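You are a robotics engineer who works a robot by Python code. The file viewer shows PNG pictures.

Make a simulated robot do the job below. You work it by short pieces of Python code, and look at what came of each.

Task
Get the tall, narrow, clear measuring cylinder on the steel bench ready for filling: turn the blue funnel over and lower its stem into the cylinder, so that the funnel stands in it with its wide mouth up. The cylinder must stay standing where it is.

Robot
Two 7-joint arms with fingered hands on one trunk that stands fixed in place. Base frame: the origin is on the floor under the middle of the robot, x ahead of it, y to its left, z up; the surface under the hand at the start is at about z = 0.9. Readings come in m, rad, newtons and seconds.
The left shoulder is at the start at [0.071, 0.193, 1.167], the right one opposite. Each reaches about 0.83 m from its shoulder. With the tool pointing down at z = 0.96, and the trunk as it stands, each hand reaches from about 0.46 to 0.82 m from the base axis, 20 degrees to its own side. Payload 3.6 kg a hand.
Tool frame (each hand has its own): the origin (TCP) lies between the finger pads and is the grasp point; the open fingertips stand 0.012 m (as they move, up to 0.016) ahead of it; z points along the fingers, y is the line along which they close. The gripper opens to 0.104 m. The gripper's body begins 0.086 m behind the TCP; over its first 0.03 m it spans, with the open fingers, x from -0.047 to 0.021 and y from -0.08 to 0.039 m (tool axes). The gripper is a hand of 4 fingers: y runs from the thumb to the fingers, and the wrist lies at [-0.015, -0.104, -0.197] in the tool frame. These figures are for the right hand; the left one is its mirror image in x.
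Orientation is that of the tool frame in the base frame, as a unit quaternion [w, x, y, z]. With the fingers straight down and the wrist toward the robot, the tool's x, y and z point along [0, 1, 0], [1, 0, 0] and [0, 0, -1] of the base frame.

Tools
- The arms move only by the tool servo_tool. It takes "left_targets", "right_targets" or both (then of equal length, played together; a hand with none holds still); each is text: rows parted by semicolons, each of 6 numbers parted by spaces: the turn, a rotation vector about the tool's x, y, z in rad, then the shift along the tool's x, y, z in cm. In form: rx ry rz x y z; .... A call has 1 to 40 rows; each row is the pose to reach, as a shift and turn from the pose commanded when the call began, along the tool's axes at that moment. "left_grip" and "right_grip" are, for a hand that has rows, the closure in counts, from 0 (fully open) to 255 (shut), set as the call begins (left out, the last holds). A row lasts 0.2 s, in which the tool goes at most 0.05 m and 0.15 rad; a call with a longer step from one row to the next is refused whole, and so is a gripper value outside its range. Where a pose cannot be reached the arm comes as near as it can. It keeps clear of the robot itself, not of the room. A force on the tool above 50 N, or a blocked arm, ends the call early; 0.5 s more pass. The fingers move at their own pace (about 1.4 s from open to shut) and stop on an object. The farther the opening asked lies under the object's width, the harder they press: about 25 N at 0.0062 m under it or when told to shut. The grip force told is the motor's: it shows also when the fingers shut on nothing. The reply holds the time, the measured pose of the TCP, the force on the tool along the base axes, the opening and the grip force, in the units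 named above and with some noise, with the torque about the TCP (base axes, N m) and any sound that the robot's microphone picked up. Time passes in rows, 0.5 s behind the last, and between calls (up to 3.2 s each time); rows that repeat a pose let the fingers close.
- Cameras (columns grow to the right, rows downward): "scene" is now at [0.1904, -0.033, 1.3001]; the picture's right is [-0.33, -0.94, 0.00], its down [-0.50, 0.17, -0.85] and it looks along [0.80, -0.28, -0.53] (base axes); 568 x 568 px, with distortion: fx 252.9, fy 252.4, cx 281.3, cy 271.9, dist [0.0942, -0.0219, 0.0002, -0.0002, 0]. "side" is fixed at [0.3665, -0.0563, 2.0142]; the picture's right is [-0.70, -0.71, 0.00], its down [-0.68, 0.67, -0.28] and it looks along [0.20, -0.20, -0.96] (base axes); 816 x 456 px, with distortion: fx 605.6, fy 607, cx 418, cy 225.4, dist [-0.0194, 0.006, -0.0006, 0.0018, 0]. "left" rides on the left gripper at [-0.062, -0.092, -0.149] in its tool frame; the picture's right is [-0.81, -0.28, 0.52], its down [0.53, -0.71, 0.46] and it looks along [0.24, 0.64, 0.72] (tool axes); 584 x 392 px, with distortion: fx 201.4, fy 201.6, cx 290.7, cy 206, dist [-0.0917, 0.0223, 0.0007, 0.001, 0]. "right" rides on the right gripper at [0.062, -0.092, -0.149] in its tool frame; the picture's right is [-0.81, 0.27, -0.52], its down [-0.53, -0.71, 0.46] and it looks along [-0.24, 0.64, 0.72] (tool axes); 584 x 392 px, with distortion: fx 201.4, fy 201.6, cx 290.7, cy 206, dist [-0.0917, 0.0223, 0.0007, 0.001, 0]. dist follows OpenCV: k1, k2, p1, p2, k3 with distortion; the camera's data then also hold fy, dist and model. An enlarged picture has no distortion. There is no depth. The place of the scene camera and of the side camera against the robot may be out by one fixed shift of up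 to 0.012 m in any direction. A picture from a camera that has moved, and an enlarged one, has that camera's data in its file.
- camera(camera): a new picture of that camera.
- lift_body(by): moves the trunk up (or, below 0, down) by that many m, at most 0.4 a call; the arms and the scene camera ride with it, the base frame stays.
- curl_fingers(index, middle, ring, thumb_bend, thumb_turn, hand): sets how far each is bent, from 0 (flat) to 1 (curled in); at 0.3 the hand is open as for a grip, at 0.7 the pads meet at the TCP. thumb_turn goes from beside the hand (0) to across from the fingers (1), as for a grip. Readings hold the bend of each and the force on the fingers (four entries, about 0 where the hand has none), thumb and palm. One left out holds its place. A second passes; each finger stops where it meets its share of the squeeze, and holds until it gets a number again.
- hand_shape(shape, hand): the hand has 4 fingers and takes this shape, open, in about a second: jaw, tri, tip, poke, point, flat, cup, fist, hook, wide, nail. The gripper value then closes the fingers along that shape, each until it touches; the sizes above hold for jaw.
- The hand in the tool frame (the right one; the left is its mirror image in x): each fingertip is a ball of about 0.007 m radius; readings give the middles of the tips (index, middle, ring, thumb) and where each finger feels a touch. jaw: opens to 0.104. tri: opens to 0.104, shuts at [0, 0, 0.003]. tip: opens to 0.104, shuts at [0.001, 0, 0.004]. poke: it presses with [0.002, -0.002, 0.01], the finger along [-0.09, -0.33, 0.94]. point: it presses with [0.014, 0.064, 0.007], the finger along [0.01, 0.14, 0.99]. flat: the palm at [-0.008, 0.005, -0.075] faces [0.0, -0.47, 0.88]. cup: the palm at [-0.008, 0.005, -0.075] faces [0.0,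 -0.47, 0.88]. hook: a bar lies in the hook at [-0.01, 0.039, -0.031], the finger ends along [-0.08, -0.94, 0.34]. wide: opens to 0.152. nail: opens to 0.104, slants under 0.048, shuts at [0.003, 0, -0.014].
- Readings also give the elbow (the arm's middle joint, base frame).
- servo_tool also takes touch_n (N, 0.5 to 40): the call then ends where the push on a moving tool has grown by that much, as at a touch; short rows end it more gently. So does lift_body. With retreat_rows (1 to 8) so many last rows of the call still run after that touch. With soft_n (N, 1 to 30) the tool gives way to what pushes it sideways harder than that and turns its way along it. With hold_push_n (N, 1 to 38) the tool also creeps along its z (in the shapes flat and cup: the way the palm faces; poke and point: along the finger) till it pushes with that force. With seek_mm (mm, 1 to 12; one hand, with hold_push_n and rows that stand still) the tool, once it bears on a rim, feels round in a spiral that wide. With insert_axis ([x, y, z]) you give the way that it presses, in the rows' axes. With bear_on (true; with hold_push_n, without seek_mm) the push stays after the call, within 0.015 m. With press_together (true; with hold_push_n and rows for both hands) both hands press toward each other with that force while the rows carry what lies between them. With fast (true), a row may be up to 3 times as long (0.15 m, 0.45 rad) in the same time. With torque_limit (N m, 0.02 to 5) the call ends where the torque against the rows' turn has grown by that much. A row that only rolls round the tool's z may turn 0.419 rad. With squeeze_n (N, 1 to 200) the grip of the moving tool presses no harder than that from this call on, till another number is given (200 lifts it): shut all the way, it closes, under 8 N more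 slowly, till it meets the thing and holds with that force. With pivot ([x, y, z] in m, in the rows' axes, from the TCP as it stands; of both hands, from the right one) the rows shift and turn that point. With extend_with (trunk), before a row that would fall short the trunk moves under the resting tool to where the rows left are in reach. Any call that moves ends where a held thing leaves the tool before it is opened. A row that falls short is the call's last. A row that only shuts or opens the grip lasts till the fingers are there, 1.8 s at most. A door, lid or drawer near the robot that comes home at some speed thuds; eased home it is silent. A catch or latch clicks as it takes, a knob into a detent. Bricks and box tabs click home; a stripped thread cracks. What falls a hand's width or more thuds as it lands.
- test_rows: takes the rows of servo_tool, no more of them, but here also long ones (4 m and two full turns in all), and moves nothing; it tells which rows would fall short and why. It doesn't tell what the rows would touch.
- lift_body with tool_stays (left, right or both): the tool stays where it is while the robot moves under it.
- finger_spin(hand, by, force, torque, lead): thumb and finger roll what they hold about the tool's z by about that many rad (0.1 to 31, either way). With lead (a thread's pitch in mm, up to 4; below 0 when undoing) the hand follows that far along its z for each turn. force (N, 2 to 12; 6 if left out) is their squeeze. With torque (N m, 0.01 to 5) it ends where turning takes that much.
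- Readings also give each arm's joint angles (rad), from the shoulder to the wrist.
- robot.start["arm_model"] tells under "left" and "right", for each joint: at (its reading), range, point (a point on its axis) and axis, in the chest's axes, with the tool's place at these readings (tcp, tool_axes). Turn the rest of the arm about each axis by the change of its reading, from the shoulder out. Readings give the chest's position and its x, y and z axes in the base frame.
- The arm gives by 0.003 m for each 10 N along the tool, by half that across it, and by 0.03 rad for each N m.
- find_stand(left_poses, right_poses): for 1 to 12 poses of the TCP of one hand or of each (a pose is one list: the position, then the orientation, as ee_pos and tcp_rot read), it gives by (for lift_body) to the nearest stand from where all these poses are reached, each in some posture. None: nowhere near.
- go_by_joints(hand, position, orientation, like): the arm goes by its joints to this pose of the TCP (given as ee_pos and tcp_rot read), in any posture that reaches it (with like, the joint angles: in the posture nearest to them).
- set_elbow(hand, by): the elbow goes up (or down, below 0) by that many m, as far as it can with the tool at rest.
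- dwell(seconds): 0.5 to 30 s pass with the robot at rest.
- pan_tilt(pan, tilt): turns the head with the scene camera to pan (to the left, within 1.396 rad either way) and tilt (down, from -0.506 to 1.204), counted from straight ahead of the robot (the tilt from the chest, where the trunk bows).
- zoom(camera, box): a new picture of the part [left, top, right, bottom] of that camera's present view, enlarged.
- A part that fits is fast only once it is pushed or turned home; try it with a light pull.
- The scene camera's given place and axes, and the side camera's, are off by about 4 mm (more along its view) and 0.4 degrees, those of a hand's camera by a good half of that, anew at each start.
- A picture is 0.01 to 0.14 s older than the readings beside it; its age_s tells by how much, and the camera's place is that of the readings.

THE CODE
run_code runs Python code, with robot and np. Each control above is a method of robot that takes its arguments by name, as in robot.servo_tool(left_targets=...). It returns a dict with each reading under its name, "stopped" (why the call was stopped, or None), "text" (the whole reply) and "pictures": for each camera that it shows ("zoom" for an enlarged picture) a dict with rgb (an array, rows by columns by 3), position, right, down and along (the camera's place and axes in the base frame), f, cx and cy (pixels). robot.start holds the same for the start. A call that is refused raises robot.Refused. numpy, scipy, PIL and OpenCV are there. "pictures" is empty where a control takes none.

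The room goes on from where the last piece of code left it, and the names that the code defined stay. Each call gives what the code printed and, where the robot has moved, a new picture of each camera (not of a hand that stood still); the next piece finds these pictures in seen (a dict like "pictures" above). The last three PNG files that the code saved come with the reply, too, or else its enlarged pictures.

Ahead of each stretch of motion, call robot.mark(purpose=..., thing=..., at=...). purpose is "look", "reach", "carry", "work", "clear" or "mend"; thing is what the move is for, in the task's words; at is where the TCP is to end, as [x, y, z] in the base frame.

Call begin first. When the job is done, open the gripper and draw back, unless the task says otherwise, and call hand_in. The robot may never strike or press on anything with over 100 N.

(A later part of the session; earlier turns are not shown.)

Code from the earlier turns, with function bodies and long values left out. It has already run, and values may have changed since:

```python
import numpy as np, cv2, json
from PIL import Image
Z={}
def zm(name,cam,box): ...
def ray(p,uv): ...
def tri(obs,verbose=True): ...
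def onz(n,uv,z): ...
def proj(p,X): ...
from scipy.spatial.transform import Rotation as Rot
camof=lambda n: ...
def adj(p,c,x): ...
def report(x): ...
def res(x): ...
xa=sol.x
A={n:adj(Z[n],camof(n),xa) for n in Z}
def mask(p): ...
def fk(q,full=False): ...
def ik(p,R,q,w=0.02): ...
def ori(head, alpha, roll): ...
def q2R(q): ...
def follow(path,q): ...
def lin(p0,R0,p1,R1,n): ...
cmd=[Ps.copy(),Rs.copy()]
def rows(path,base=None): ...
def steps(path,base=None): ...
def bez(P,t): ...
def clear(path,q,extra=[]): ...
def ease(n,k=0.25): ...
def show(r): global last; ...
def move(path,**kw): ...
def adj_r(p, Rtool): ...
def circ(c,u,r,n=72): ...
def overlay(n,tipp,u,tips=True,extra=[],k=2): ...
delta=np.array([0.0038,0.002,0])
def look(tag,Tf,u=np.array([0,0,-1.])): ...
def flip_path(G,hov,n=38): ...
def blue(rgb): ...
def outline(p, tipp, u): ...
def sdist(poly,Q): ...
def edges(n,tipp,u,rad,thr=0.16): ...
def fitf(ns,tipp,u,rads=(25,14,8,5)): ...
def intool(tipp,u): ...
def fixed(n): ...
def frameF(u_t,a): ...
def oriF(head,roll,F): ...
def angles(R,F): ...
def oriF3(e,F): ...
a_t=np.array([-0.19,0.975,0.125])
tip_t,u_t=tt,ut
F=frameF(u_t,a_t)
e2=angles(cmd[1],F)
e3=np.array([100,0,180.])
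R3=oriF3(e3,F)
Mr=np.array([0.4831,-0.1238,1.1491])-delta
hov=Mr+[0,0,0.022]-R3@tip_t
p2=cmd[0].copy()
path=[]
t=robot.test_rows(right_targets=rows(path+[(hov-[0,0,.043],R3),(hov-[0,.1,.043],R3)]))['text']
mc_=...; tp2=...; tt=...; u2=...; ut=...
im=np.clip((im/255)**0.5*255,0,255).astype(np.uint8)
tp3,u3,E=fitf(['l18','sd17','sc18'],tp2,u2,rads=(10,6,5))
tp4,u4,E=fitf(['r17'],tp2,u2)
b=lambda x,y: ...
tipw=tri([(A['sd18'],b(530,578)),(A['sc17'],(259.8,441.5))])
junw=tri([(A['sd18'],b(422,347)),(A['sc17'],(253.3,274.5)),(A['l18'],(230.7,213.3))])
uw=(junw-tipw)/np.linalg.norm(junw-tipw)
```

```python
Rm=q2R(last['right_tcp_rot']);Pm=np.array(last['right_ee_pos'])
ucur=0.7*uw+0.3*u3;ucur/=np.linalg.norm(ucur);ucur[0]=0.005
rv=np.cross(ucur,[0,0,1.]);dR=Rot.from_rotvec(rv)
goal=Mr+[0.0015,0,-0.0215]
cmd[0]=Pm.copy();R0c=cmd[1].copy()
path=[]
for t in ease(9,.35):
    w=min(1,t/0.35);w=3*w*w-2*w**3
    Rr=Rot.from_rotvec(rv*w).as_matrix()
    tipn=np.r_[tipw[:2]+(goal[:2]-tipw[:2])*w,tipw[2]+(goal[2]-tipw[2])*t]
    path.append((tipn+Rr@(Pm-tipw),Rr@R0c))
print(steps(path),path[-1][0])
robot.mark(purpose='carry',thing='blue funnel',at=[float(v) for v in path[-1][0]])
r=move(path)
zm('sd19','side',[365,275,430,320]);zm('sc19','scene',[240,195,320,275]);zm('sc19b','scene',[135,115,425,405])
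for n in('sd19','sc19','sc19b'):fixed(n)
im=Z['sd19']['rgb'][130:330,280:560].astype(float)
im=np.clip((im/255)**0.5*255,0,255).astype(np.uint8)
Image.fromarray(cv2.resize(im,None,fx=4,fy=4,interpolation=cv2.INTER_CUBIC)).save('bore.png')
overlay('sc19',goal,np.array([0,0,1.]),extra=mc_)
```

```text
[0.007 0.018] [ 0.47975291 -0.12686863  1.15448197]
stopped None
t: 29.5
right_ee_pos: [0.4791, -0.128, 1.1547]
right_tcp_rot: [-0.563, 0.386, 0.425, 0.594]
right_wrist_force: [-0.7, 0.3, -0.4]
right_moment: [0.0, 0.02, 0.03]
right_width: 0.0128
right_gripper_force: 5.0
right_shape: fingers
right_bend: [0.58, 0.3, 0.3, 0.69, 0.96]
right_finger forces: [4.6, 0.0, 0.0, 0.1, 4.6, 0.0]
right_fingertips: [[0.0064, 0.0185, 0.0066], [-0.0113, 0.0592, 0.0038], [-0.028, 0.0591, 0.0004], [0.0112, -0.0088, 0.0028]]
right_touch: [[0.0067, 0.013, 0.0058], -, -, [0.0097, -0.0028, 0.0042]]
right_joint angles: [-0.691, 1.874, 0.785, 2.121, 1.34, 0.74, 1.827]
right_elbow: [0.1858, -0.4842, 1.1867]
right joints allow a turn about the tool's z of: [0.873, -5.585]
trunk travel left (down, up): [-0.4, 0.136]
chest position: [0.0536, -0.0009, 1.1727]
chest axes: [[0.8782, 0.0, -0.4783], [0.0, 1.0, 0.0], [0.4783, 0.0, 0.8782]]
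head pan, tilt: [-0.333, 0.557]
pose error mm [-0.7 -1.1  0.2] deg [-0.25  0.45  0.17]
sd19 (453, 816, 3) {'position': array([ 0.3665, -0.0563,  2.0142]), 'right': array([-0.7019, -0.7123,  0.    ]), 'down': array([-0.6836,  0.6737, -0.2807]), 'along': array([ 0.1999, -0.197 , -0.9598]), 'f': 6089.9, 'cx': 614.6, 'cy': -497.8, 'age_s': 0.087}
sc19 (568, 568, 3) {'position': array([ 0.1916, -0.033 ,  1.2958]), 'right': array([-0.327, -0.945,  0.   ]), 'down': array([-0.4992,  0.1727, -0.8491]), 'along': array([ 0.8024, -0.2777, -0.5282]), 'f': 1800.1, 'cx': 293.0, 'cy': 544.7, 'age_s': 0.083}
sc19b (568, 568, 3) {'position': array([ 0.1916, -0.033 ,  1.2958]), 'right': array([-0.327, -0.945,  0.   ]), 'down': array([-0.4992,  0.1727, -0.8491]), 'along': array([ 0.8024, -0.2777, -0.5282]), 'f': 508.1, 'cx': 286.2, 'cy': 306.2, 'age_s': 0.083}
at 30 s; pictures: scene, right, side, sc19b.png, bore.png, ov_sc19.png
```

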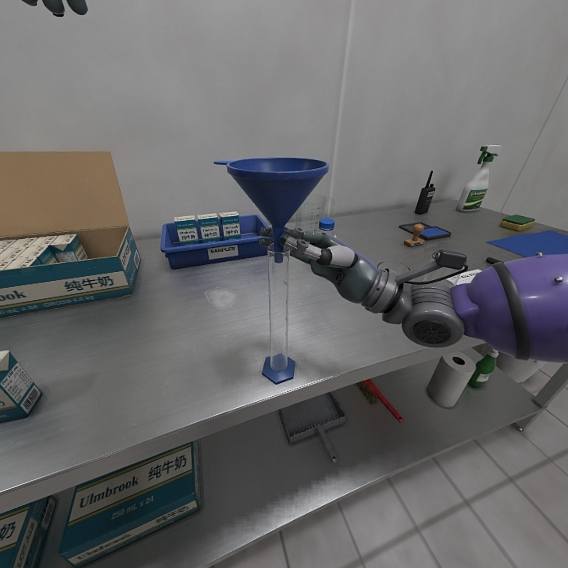

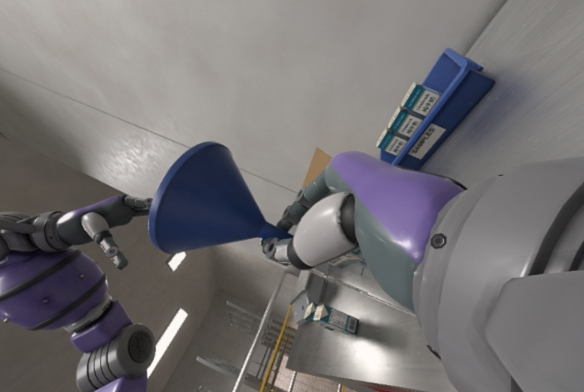

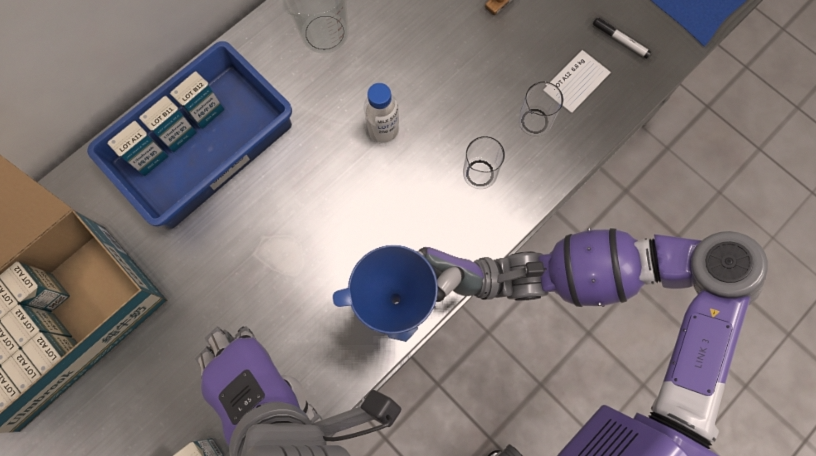

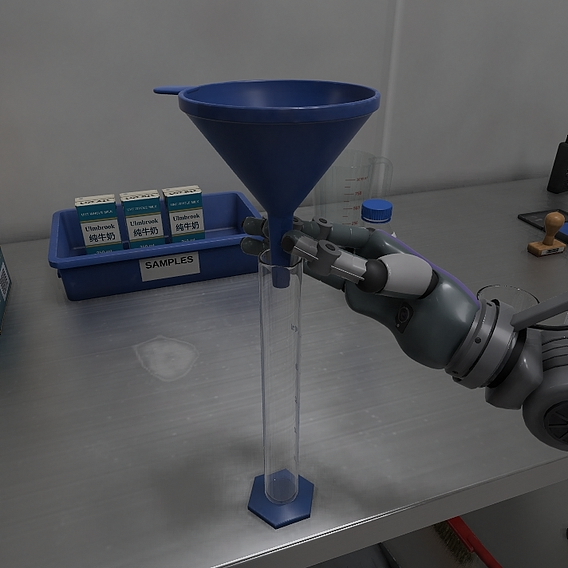

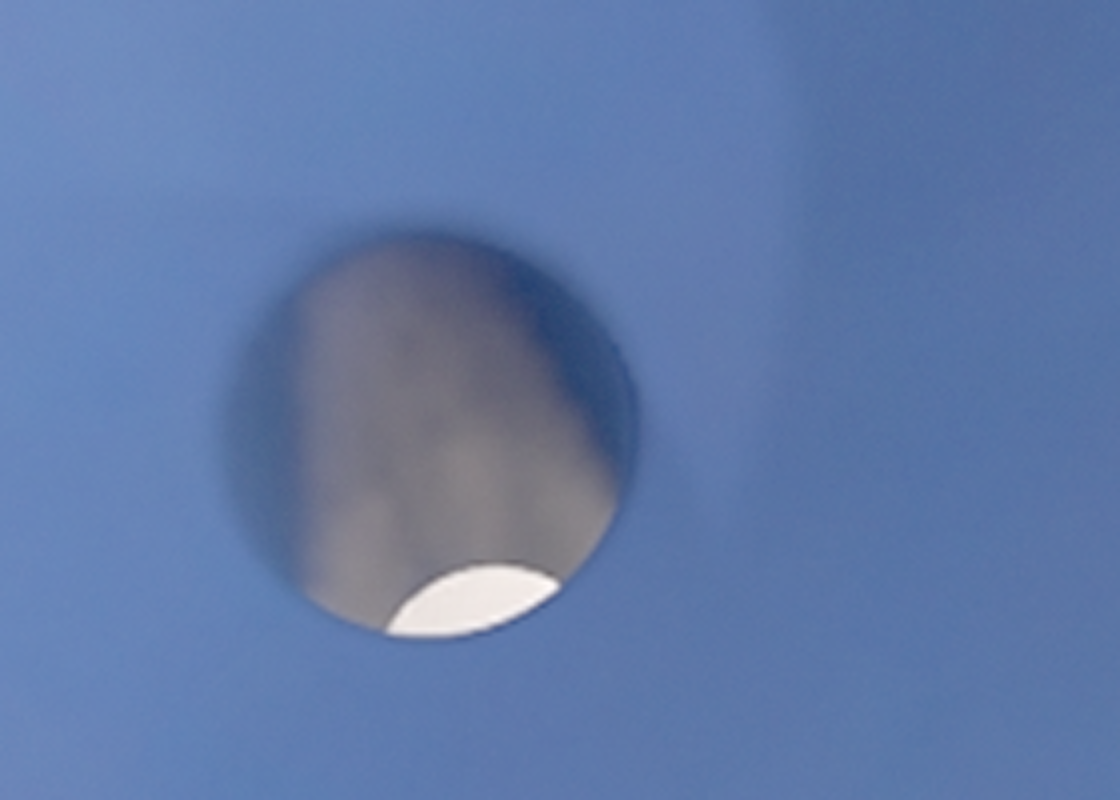

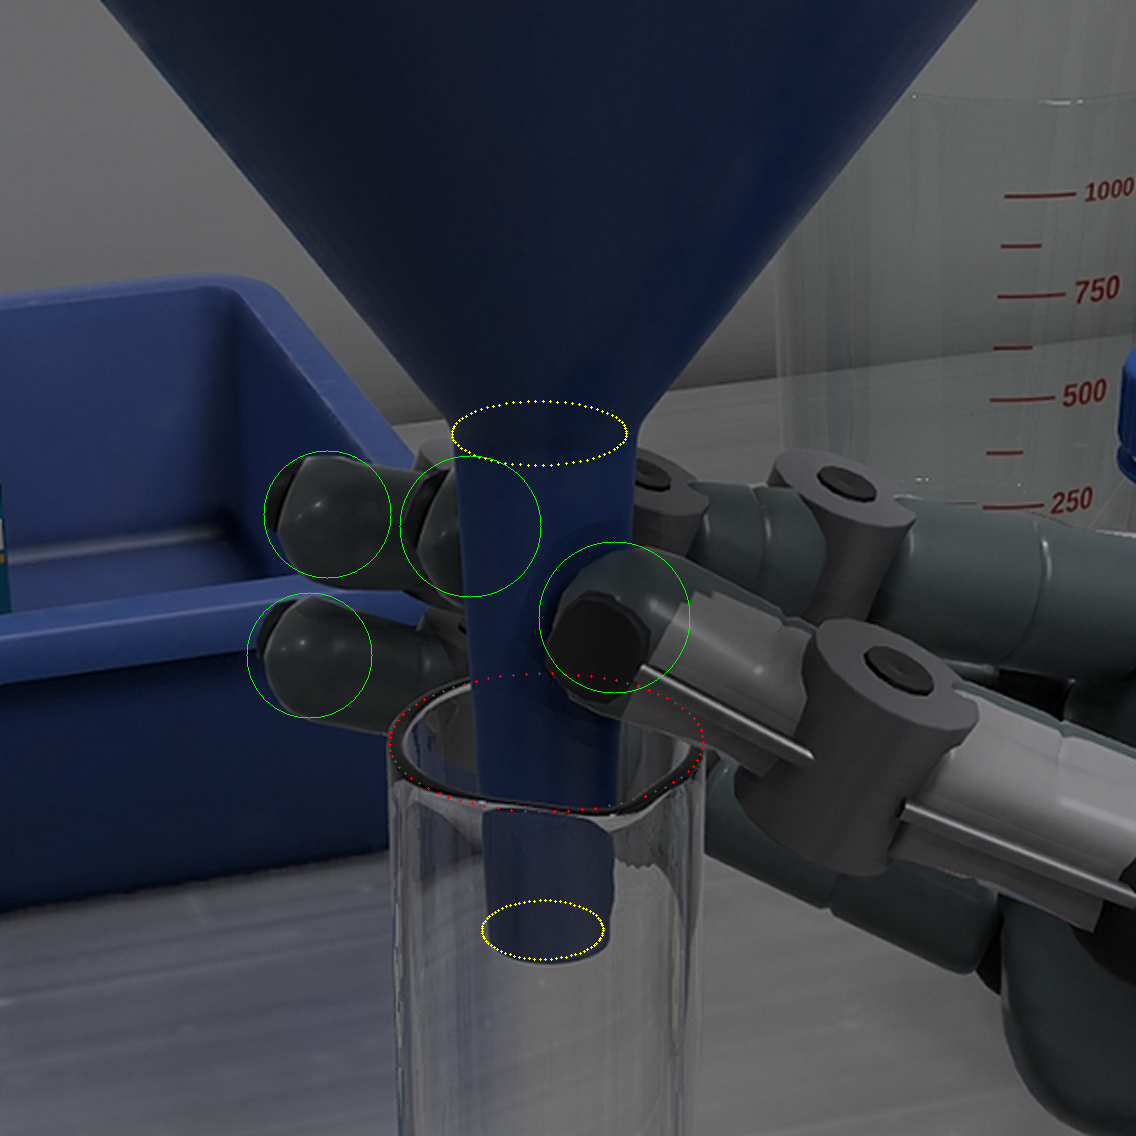

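```python
print(np.round((tri([(A['sd19'],b(495,686)),(A['sc19'],(274.3,466))])-Mr)*1000,1))
robot.mark(purpose='clear',thing='blue funnel',at=[float(v) for v in cmd[0]])
r1=robot.curl_fingers(index=0.67,thumb_bend=0.68,hand='right')
r=robot.curl_fingers(index=0.3,thumb_bend=0.3,hand='right')
print(r1['t'],r1['right_fingertips'],r1['right_finger forces'],r1['stopped']);show(r)
zm('sc20','scene',[240,195,320,275]);zm('sc20b','scene',[135,115,425,405]);zm('l20','left',[385,140,560,290])
```

```text
[ 0.4806 -0.1263  1.1273] [array([ 0. ,  0.1, -0. ]), array([-0. , -0.1,  0. ])]
[  1.3  -0.5 -21.8]
30.8 [[0.0066, 0.0181, 0.0055], [-0.0113, 0.0592, 0.0038], [-0.028, 0.0591, 0.0004], [0.0124, -0.0112, 0.003]] [1.9, 0.0, 0.0, 0.0, 1.9, 0.0] None
stopped None
t: 32.1
right_ee_pos: [0.4791, -0.1281, 1.1548]
right_tcp_rot: [-0.563, 0.386, 0.425, 0.594]
right_wrist_force: [1.3, 0.3, -0.3]
right_mean force: [-0.04, 0.04, -0.12]
right_moment: [0.02, 0.0, 0.02]
right_width: 0.0881
right_gripper_force: 0.0
right_shape: fingers
right_bend: [0.39, 0.3, 0.3, 0.35, 0.93]
right_finger forces: [0.0, 0.0, 0.1, 0.0, 0.0, 0.0]
right_fingertips: [[0.0057, 0.0461, 0.0063], [-0.0113, 0.0592, 0.0038], [-0.028, 0.0591, 0.0004], [0.009, -0.0565, 0.0021]]
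right_joint angles: [-0.691, 1.874, 0.785, 2.121, 1.34, 0.738, 1.827]
right_elbow: [0.1858, -0.4842, 1.1867]
trunk travel left (down, up): [-0.396, 0.14]
chest position: [0.0535, -0.0009, 1.1727]
chest axes: [[0.8782, 0.0, -0.4783], [0.0, 1.0, 0.0], [0.4783, 0.0, 0.8782]]
head pan, tilt: [-0.333, 0.557]
sc20 (568, 568, 3) {'position': array([ 0.1916, -0.033 ,  1.2958]), 'right': array([-0.3271, -0.945 ,  0.    ]), 'down': array([-0.4991,  0.1727, -0.8491]), 'along': array([ 0.8024, -0.2777, -0.5282]), 'f': 1800.1, 'cx': 293.0, 'cy': 544.7, 'age_s': 0.088}
sc20b (568, 568, 3) {'position': array([ 0.1916, -0.033 ,  1.2958]), 'right': array([-0.3271, -0.945 ,  0.    ]), 'down': array([-0.4991,  0.1727, -0.8491]), 'along': array([ 0.8024, -0.2777, -0.5282]), 'f': 508.1, 'cx': 286.2, 'cy': 306.2, 'age_s': 0.088}
l20 (391, 584, 3) {'position': array([ 0.3922, -0.0243,  1.5232]), 'right': array([-0.2749, -0.8104, -0.5173]), 'down': array([-0.7129,  0.5328, -0.4559]), 'along': array([ 0.6451,  0.2435, -0.7242]), 'f': 479.1, 'cx': -174.2, 'cy': 173.1, 'age_s': 0.099}
at 32 s; pictures: scene, right, side, sc20.png, sc20b.png, l20.png
```

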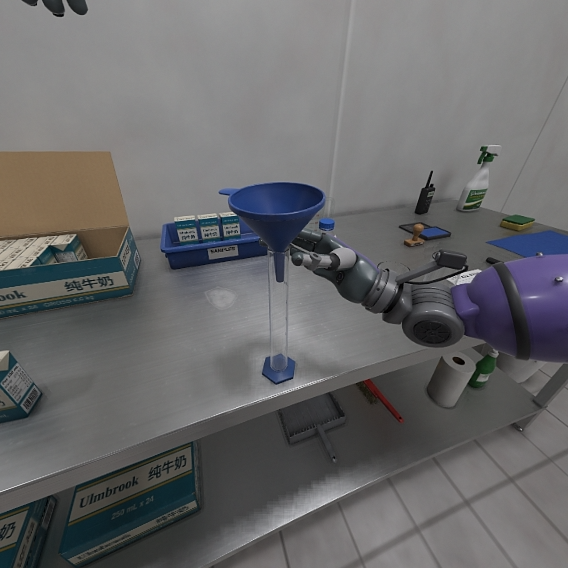

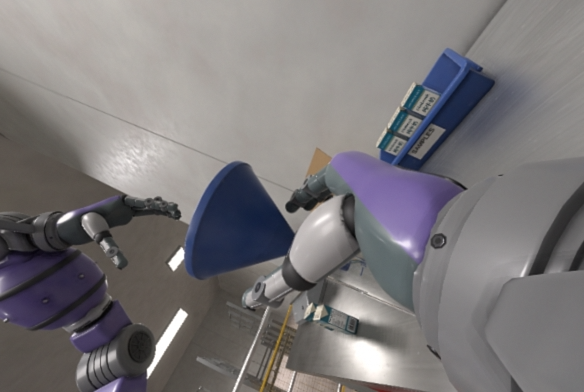

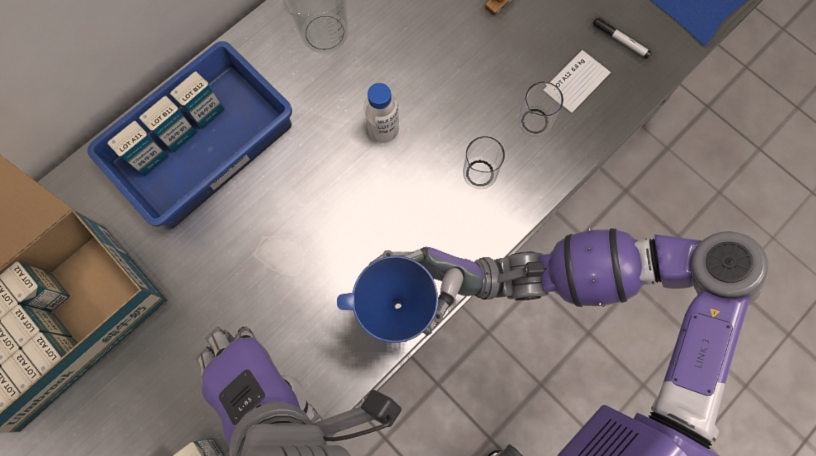

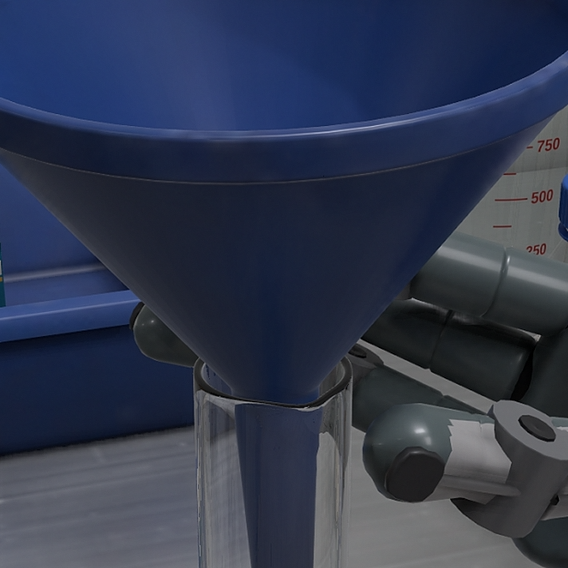

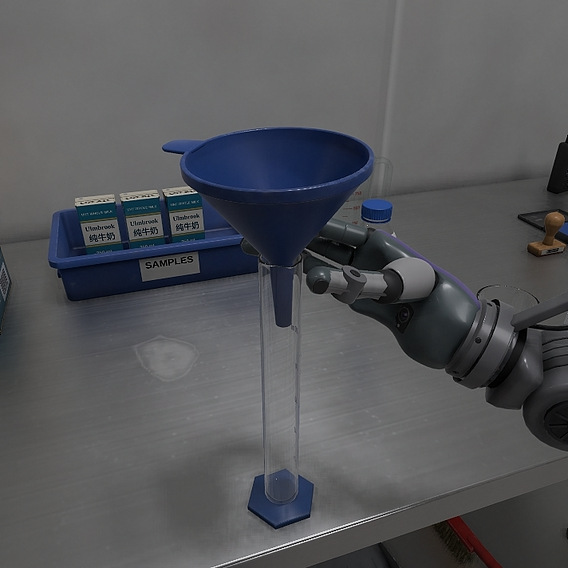

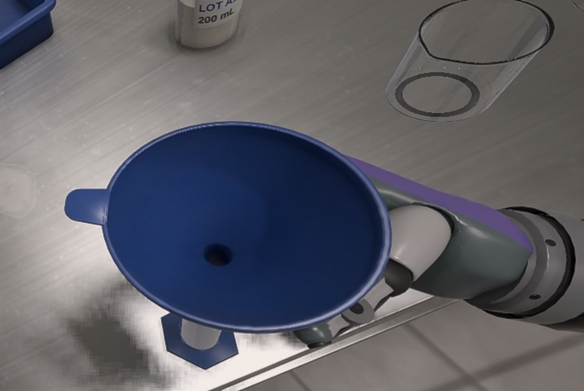

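```python
p0=cmd[0].copy();Rr=cmd[1].copy();h=Rr[:,2].copy();h[2]=0;h/=np.linalg.norm(h);print(h)
pe=p0-0.15*h+[0,0,0.0]
path=[(bez([p0,p0-0.06*h-[0,0,.008],pe],t),Rr) for t in ease(9,.4)]
print(steps(path));clear(path,np.array(last['right_joint angles']))
t=robot.test_rows(right_targets=rows(path))['text'];print(t)
if 'every row is in reach' in t:
    robot.mark(purpose='clear',thing='blue funnel',at=[float(v) for v in pe])
    r=move(path)
    zm('sc21','scene',[170,165,400,395]);zm('sd21','side',[330,240,460,355]);zm('l21','left',[385,140,560,290])
    for n in('sc21','sd21','l21'):fixed(n)
    tp5,u5,E=fitf(['sc21','sd21','l21'],Mr+[0.004,0,-0.058],np.array([-0.09,0.02,0.995]))
    print('tip - mouth',np.round((tp5-Mr)*1000,1),'tilt deg',np.degrees(np.arccos(u5[2])))
    hx=np.array([xa[27+3*i:30+3*i] for i in(2,3,4,5)])-delta
    overlay('sc21',tp5,u5,tips=False,extra=mc_+[hx])
    zm('r21','right',[100,90,400,340])
```

```text
[-0.02122579  0.99977471  0.        ]
[0.025 0.   ]
{'cyl': (np.float64(0.017), 0, 7), 'bottle': (np.float64(0.222), 8, 6), 'bk1': (np.float64(0.112), 8, 9), 'bk2': (np.float64(0.14), 8, 11), 'table': (np.float64(0.101), 4, 11)} end q [-0.43  1.66  0.55  1.78  0.78  0.94  2.47]
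every row is in reach
right fingertips at the last pose, as now bent (base frame): [[0.528, -0.276, 1.166], [0.543, -0.272, 1.15], [0.544, -0.27, 1.133], [0.426, -0.28, 1.16]]
stopped None
t: 34.4
right_ee_pos: [0.4816, -0.2794, 1.1539]
right_tcp_rot: [-0.564, 0.386, 0.424, 0.594]
right_wrist_force: [-0.2, -0.6, 0.1]
right_moment: [0.01, 0.0, -0.03]
right_width: 0.0957
right_gripper_force: 0.0
right_shape: fingers
right_bend: [0.36, 0.3, 0.3, 0.34, 0.96]
right_finger forces: [0.0, 0.0, 0.0, 0.1, 0.0, 0.0]
right_fingertips: [[0.0064, 0.051, 0.0047], [-0.0113, 0.0592, 0.0038], [-0.028, 0.0591, 0.0004], [0.0094, -0.0593, 0.0009]]
right_joint angles: [-0.471, 1.632, 0.628, 1.789, 0.73, 0.911, 2.52]
right_elbow: [0.112, -0.5022, 1.1614]
right joints allow a turn about the tool's z of: [0.175, -1.571]
trunk travel left (down, up): [-0.396, 0.14]
chest position: [0.0536, -0.0009, 1.1727]
chest axes: [[0.8782, 0.0, -0.4784], [0.0, 1.0, 0.0], [0.4784, 0.0, 0.8782]]
head pan, tilt: [-0.333, 0.557]
pose error mm [-1.3 -2.6 -0.6] deg [-0.14  0.56  0.19]
sc21 (568, 568, 3) {'position': array([ 0.1917, -0.033 ,  1.2958]), 'right': array([-0.3271, -0.945 ,  0.    ]), 'down': array([-0.4992,  0.1727, -0.8491]), 'along': array([ 0.8024, -0.2777, -0.5282]), 'f': 634.8, 'cx': 275.0, 'cy': 264.6, 'age_s': 0.078}
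sd21 (453, 816, 3) {'position': array([ 0.3665, -0.0563,  2.0142]), 'right': array([-0.7019, -0.7123,  0.    ]), 'down': array([-0.6836,  0.6737, -0.2807]), 'along': array([ 0.1999, -0.197 , -0.9598]), 'f': 2383.2, 'cx': 498.9, 'cy': -57.3, 'age_s': 0.083}
l21 (391, 584, 3) {'position': array([ 0.3923, -0.0242,  1.5232]), 'right': array([-0.2749, -0.8106, -0.5171]), 'down': array([-0.713 ,  0.5327, -0.4559]), 'along': array([ 0.6451,  0.2434, -0.7243]), 'f': 479.1, 'cx': -174.2, 'cy': 173.1, 'age_s': 0.089}
{'sc21': 143, 'sd21': 73, 'l21': 64} median res mm 0.25
tip - mouth [  2.8  -2.6 -55.3] tilt deg 3.6997637418546843
r21 (391, 584, 3) {'position': array([ 0.3901, -0.4393,  1.1546]), 'right': array([ 0.3389, -0.2091, -0.9173]), 'down': array([-0.686 ,  0.6123, -0.3931]), 'along': array([0.6439, 0.7625, 0.064 ]), 'f': 287.1, 'cx': 359.0, 'cy': 181.8, 'age_s': 0.096}
at 34 s; pictures: scene, right, side, l21.png, ov_sc21.png, r21.png
```

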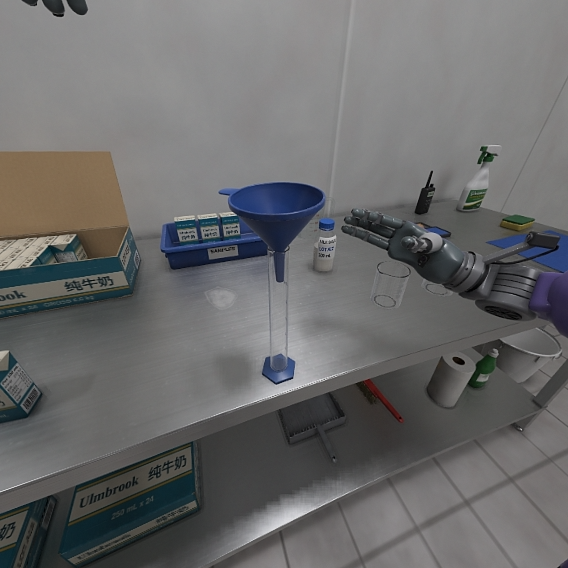

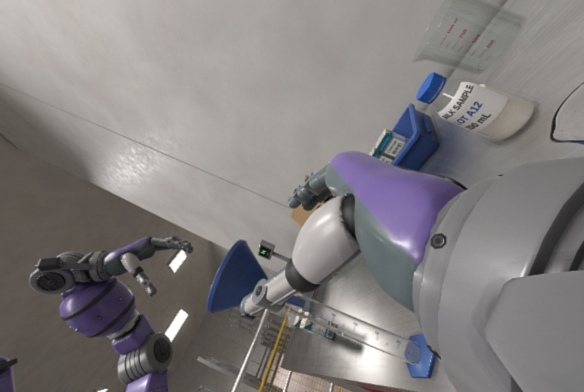

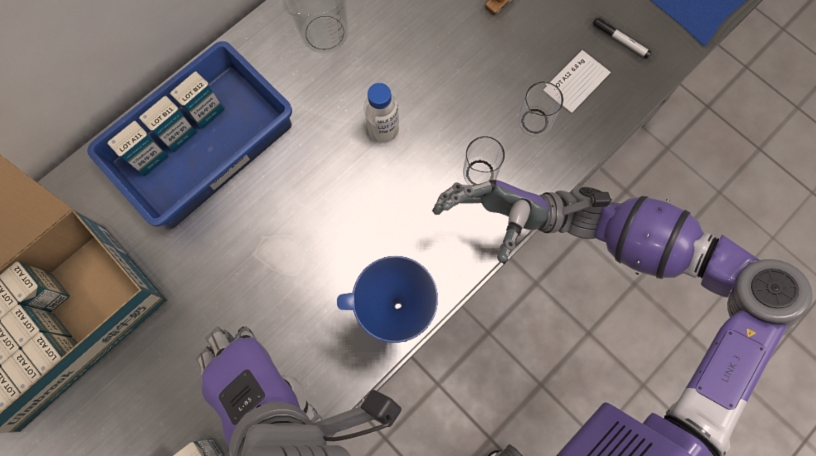

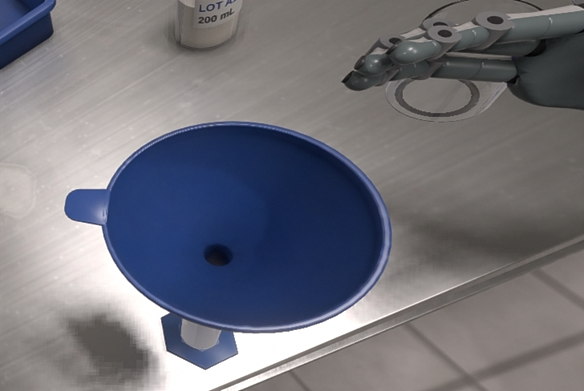

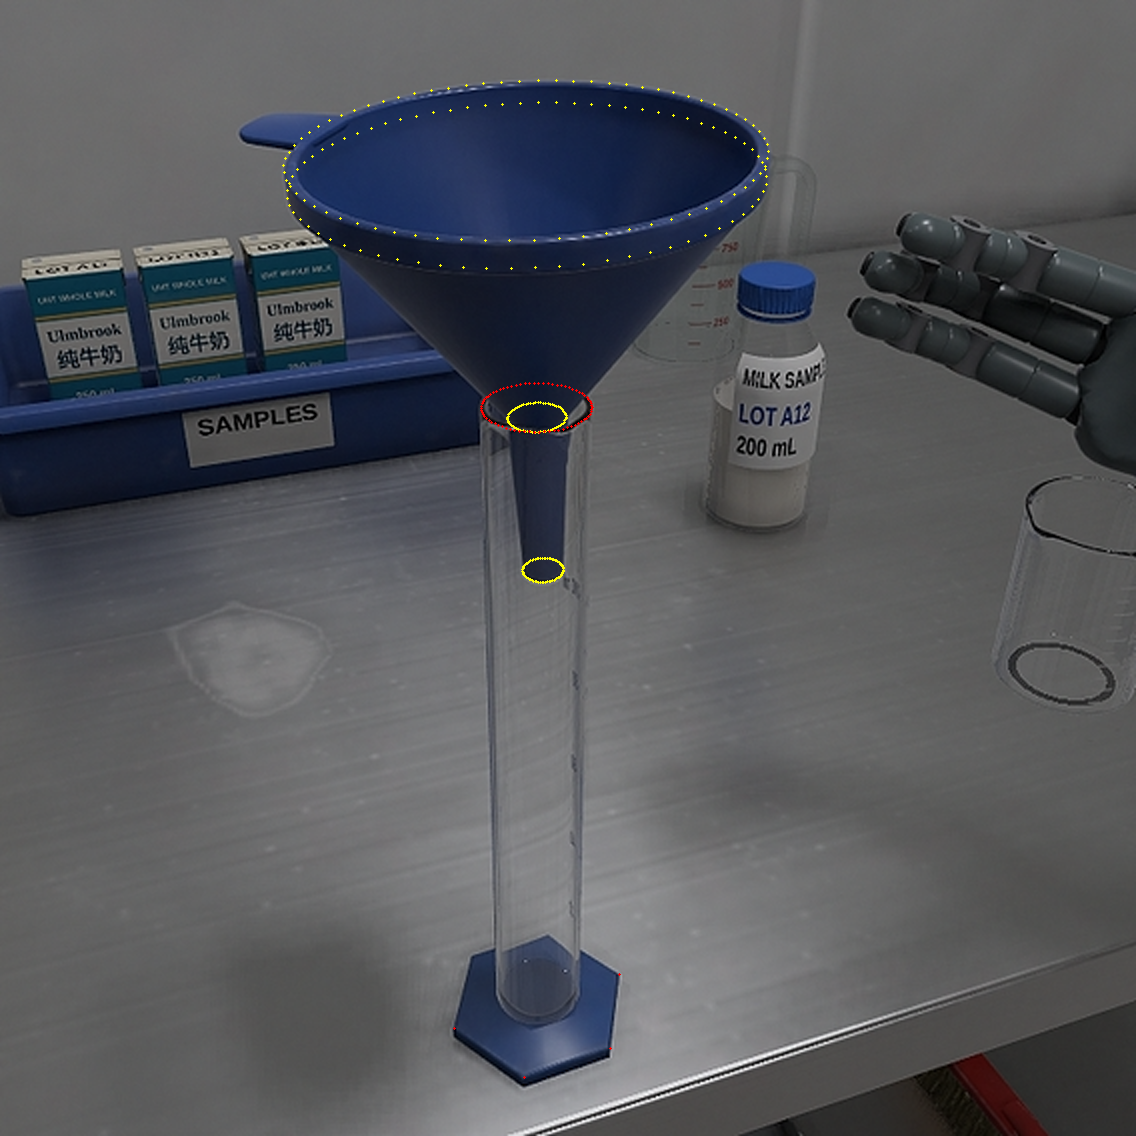

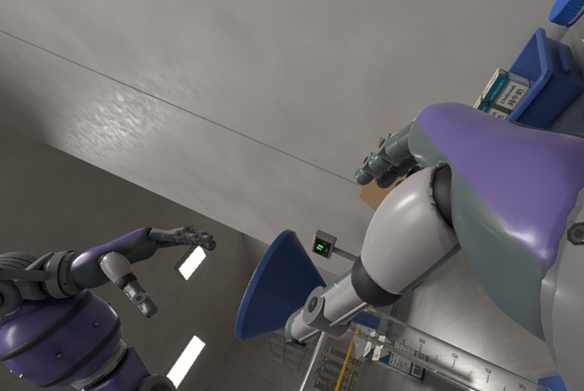

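Request:
hand_in()

```text
Handed in.
```

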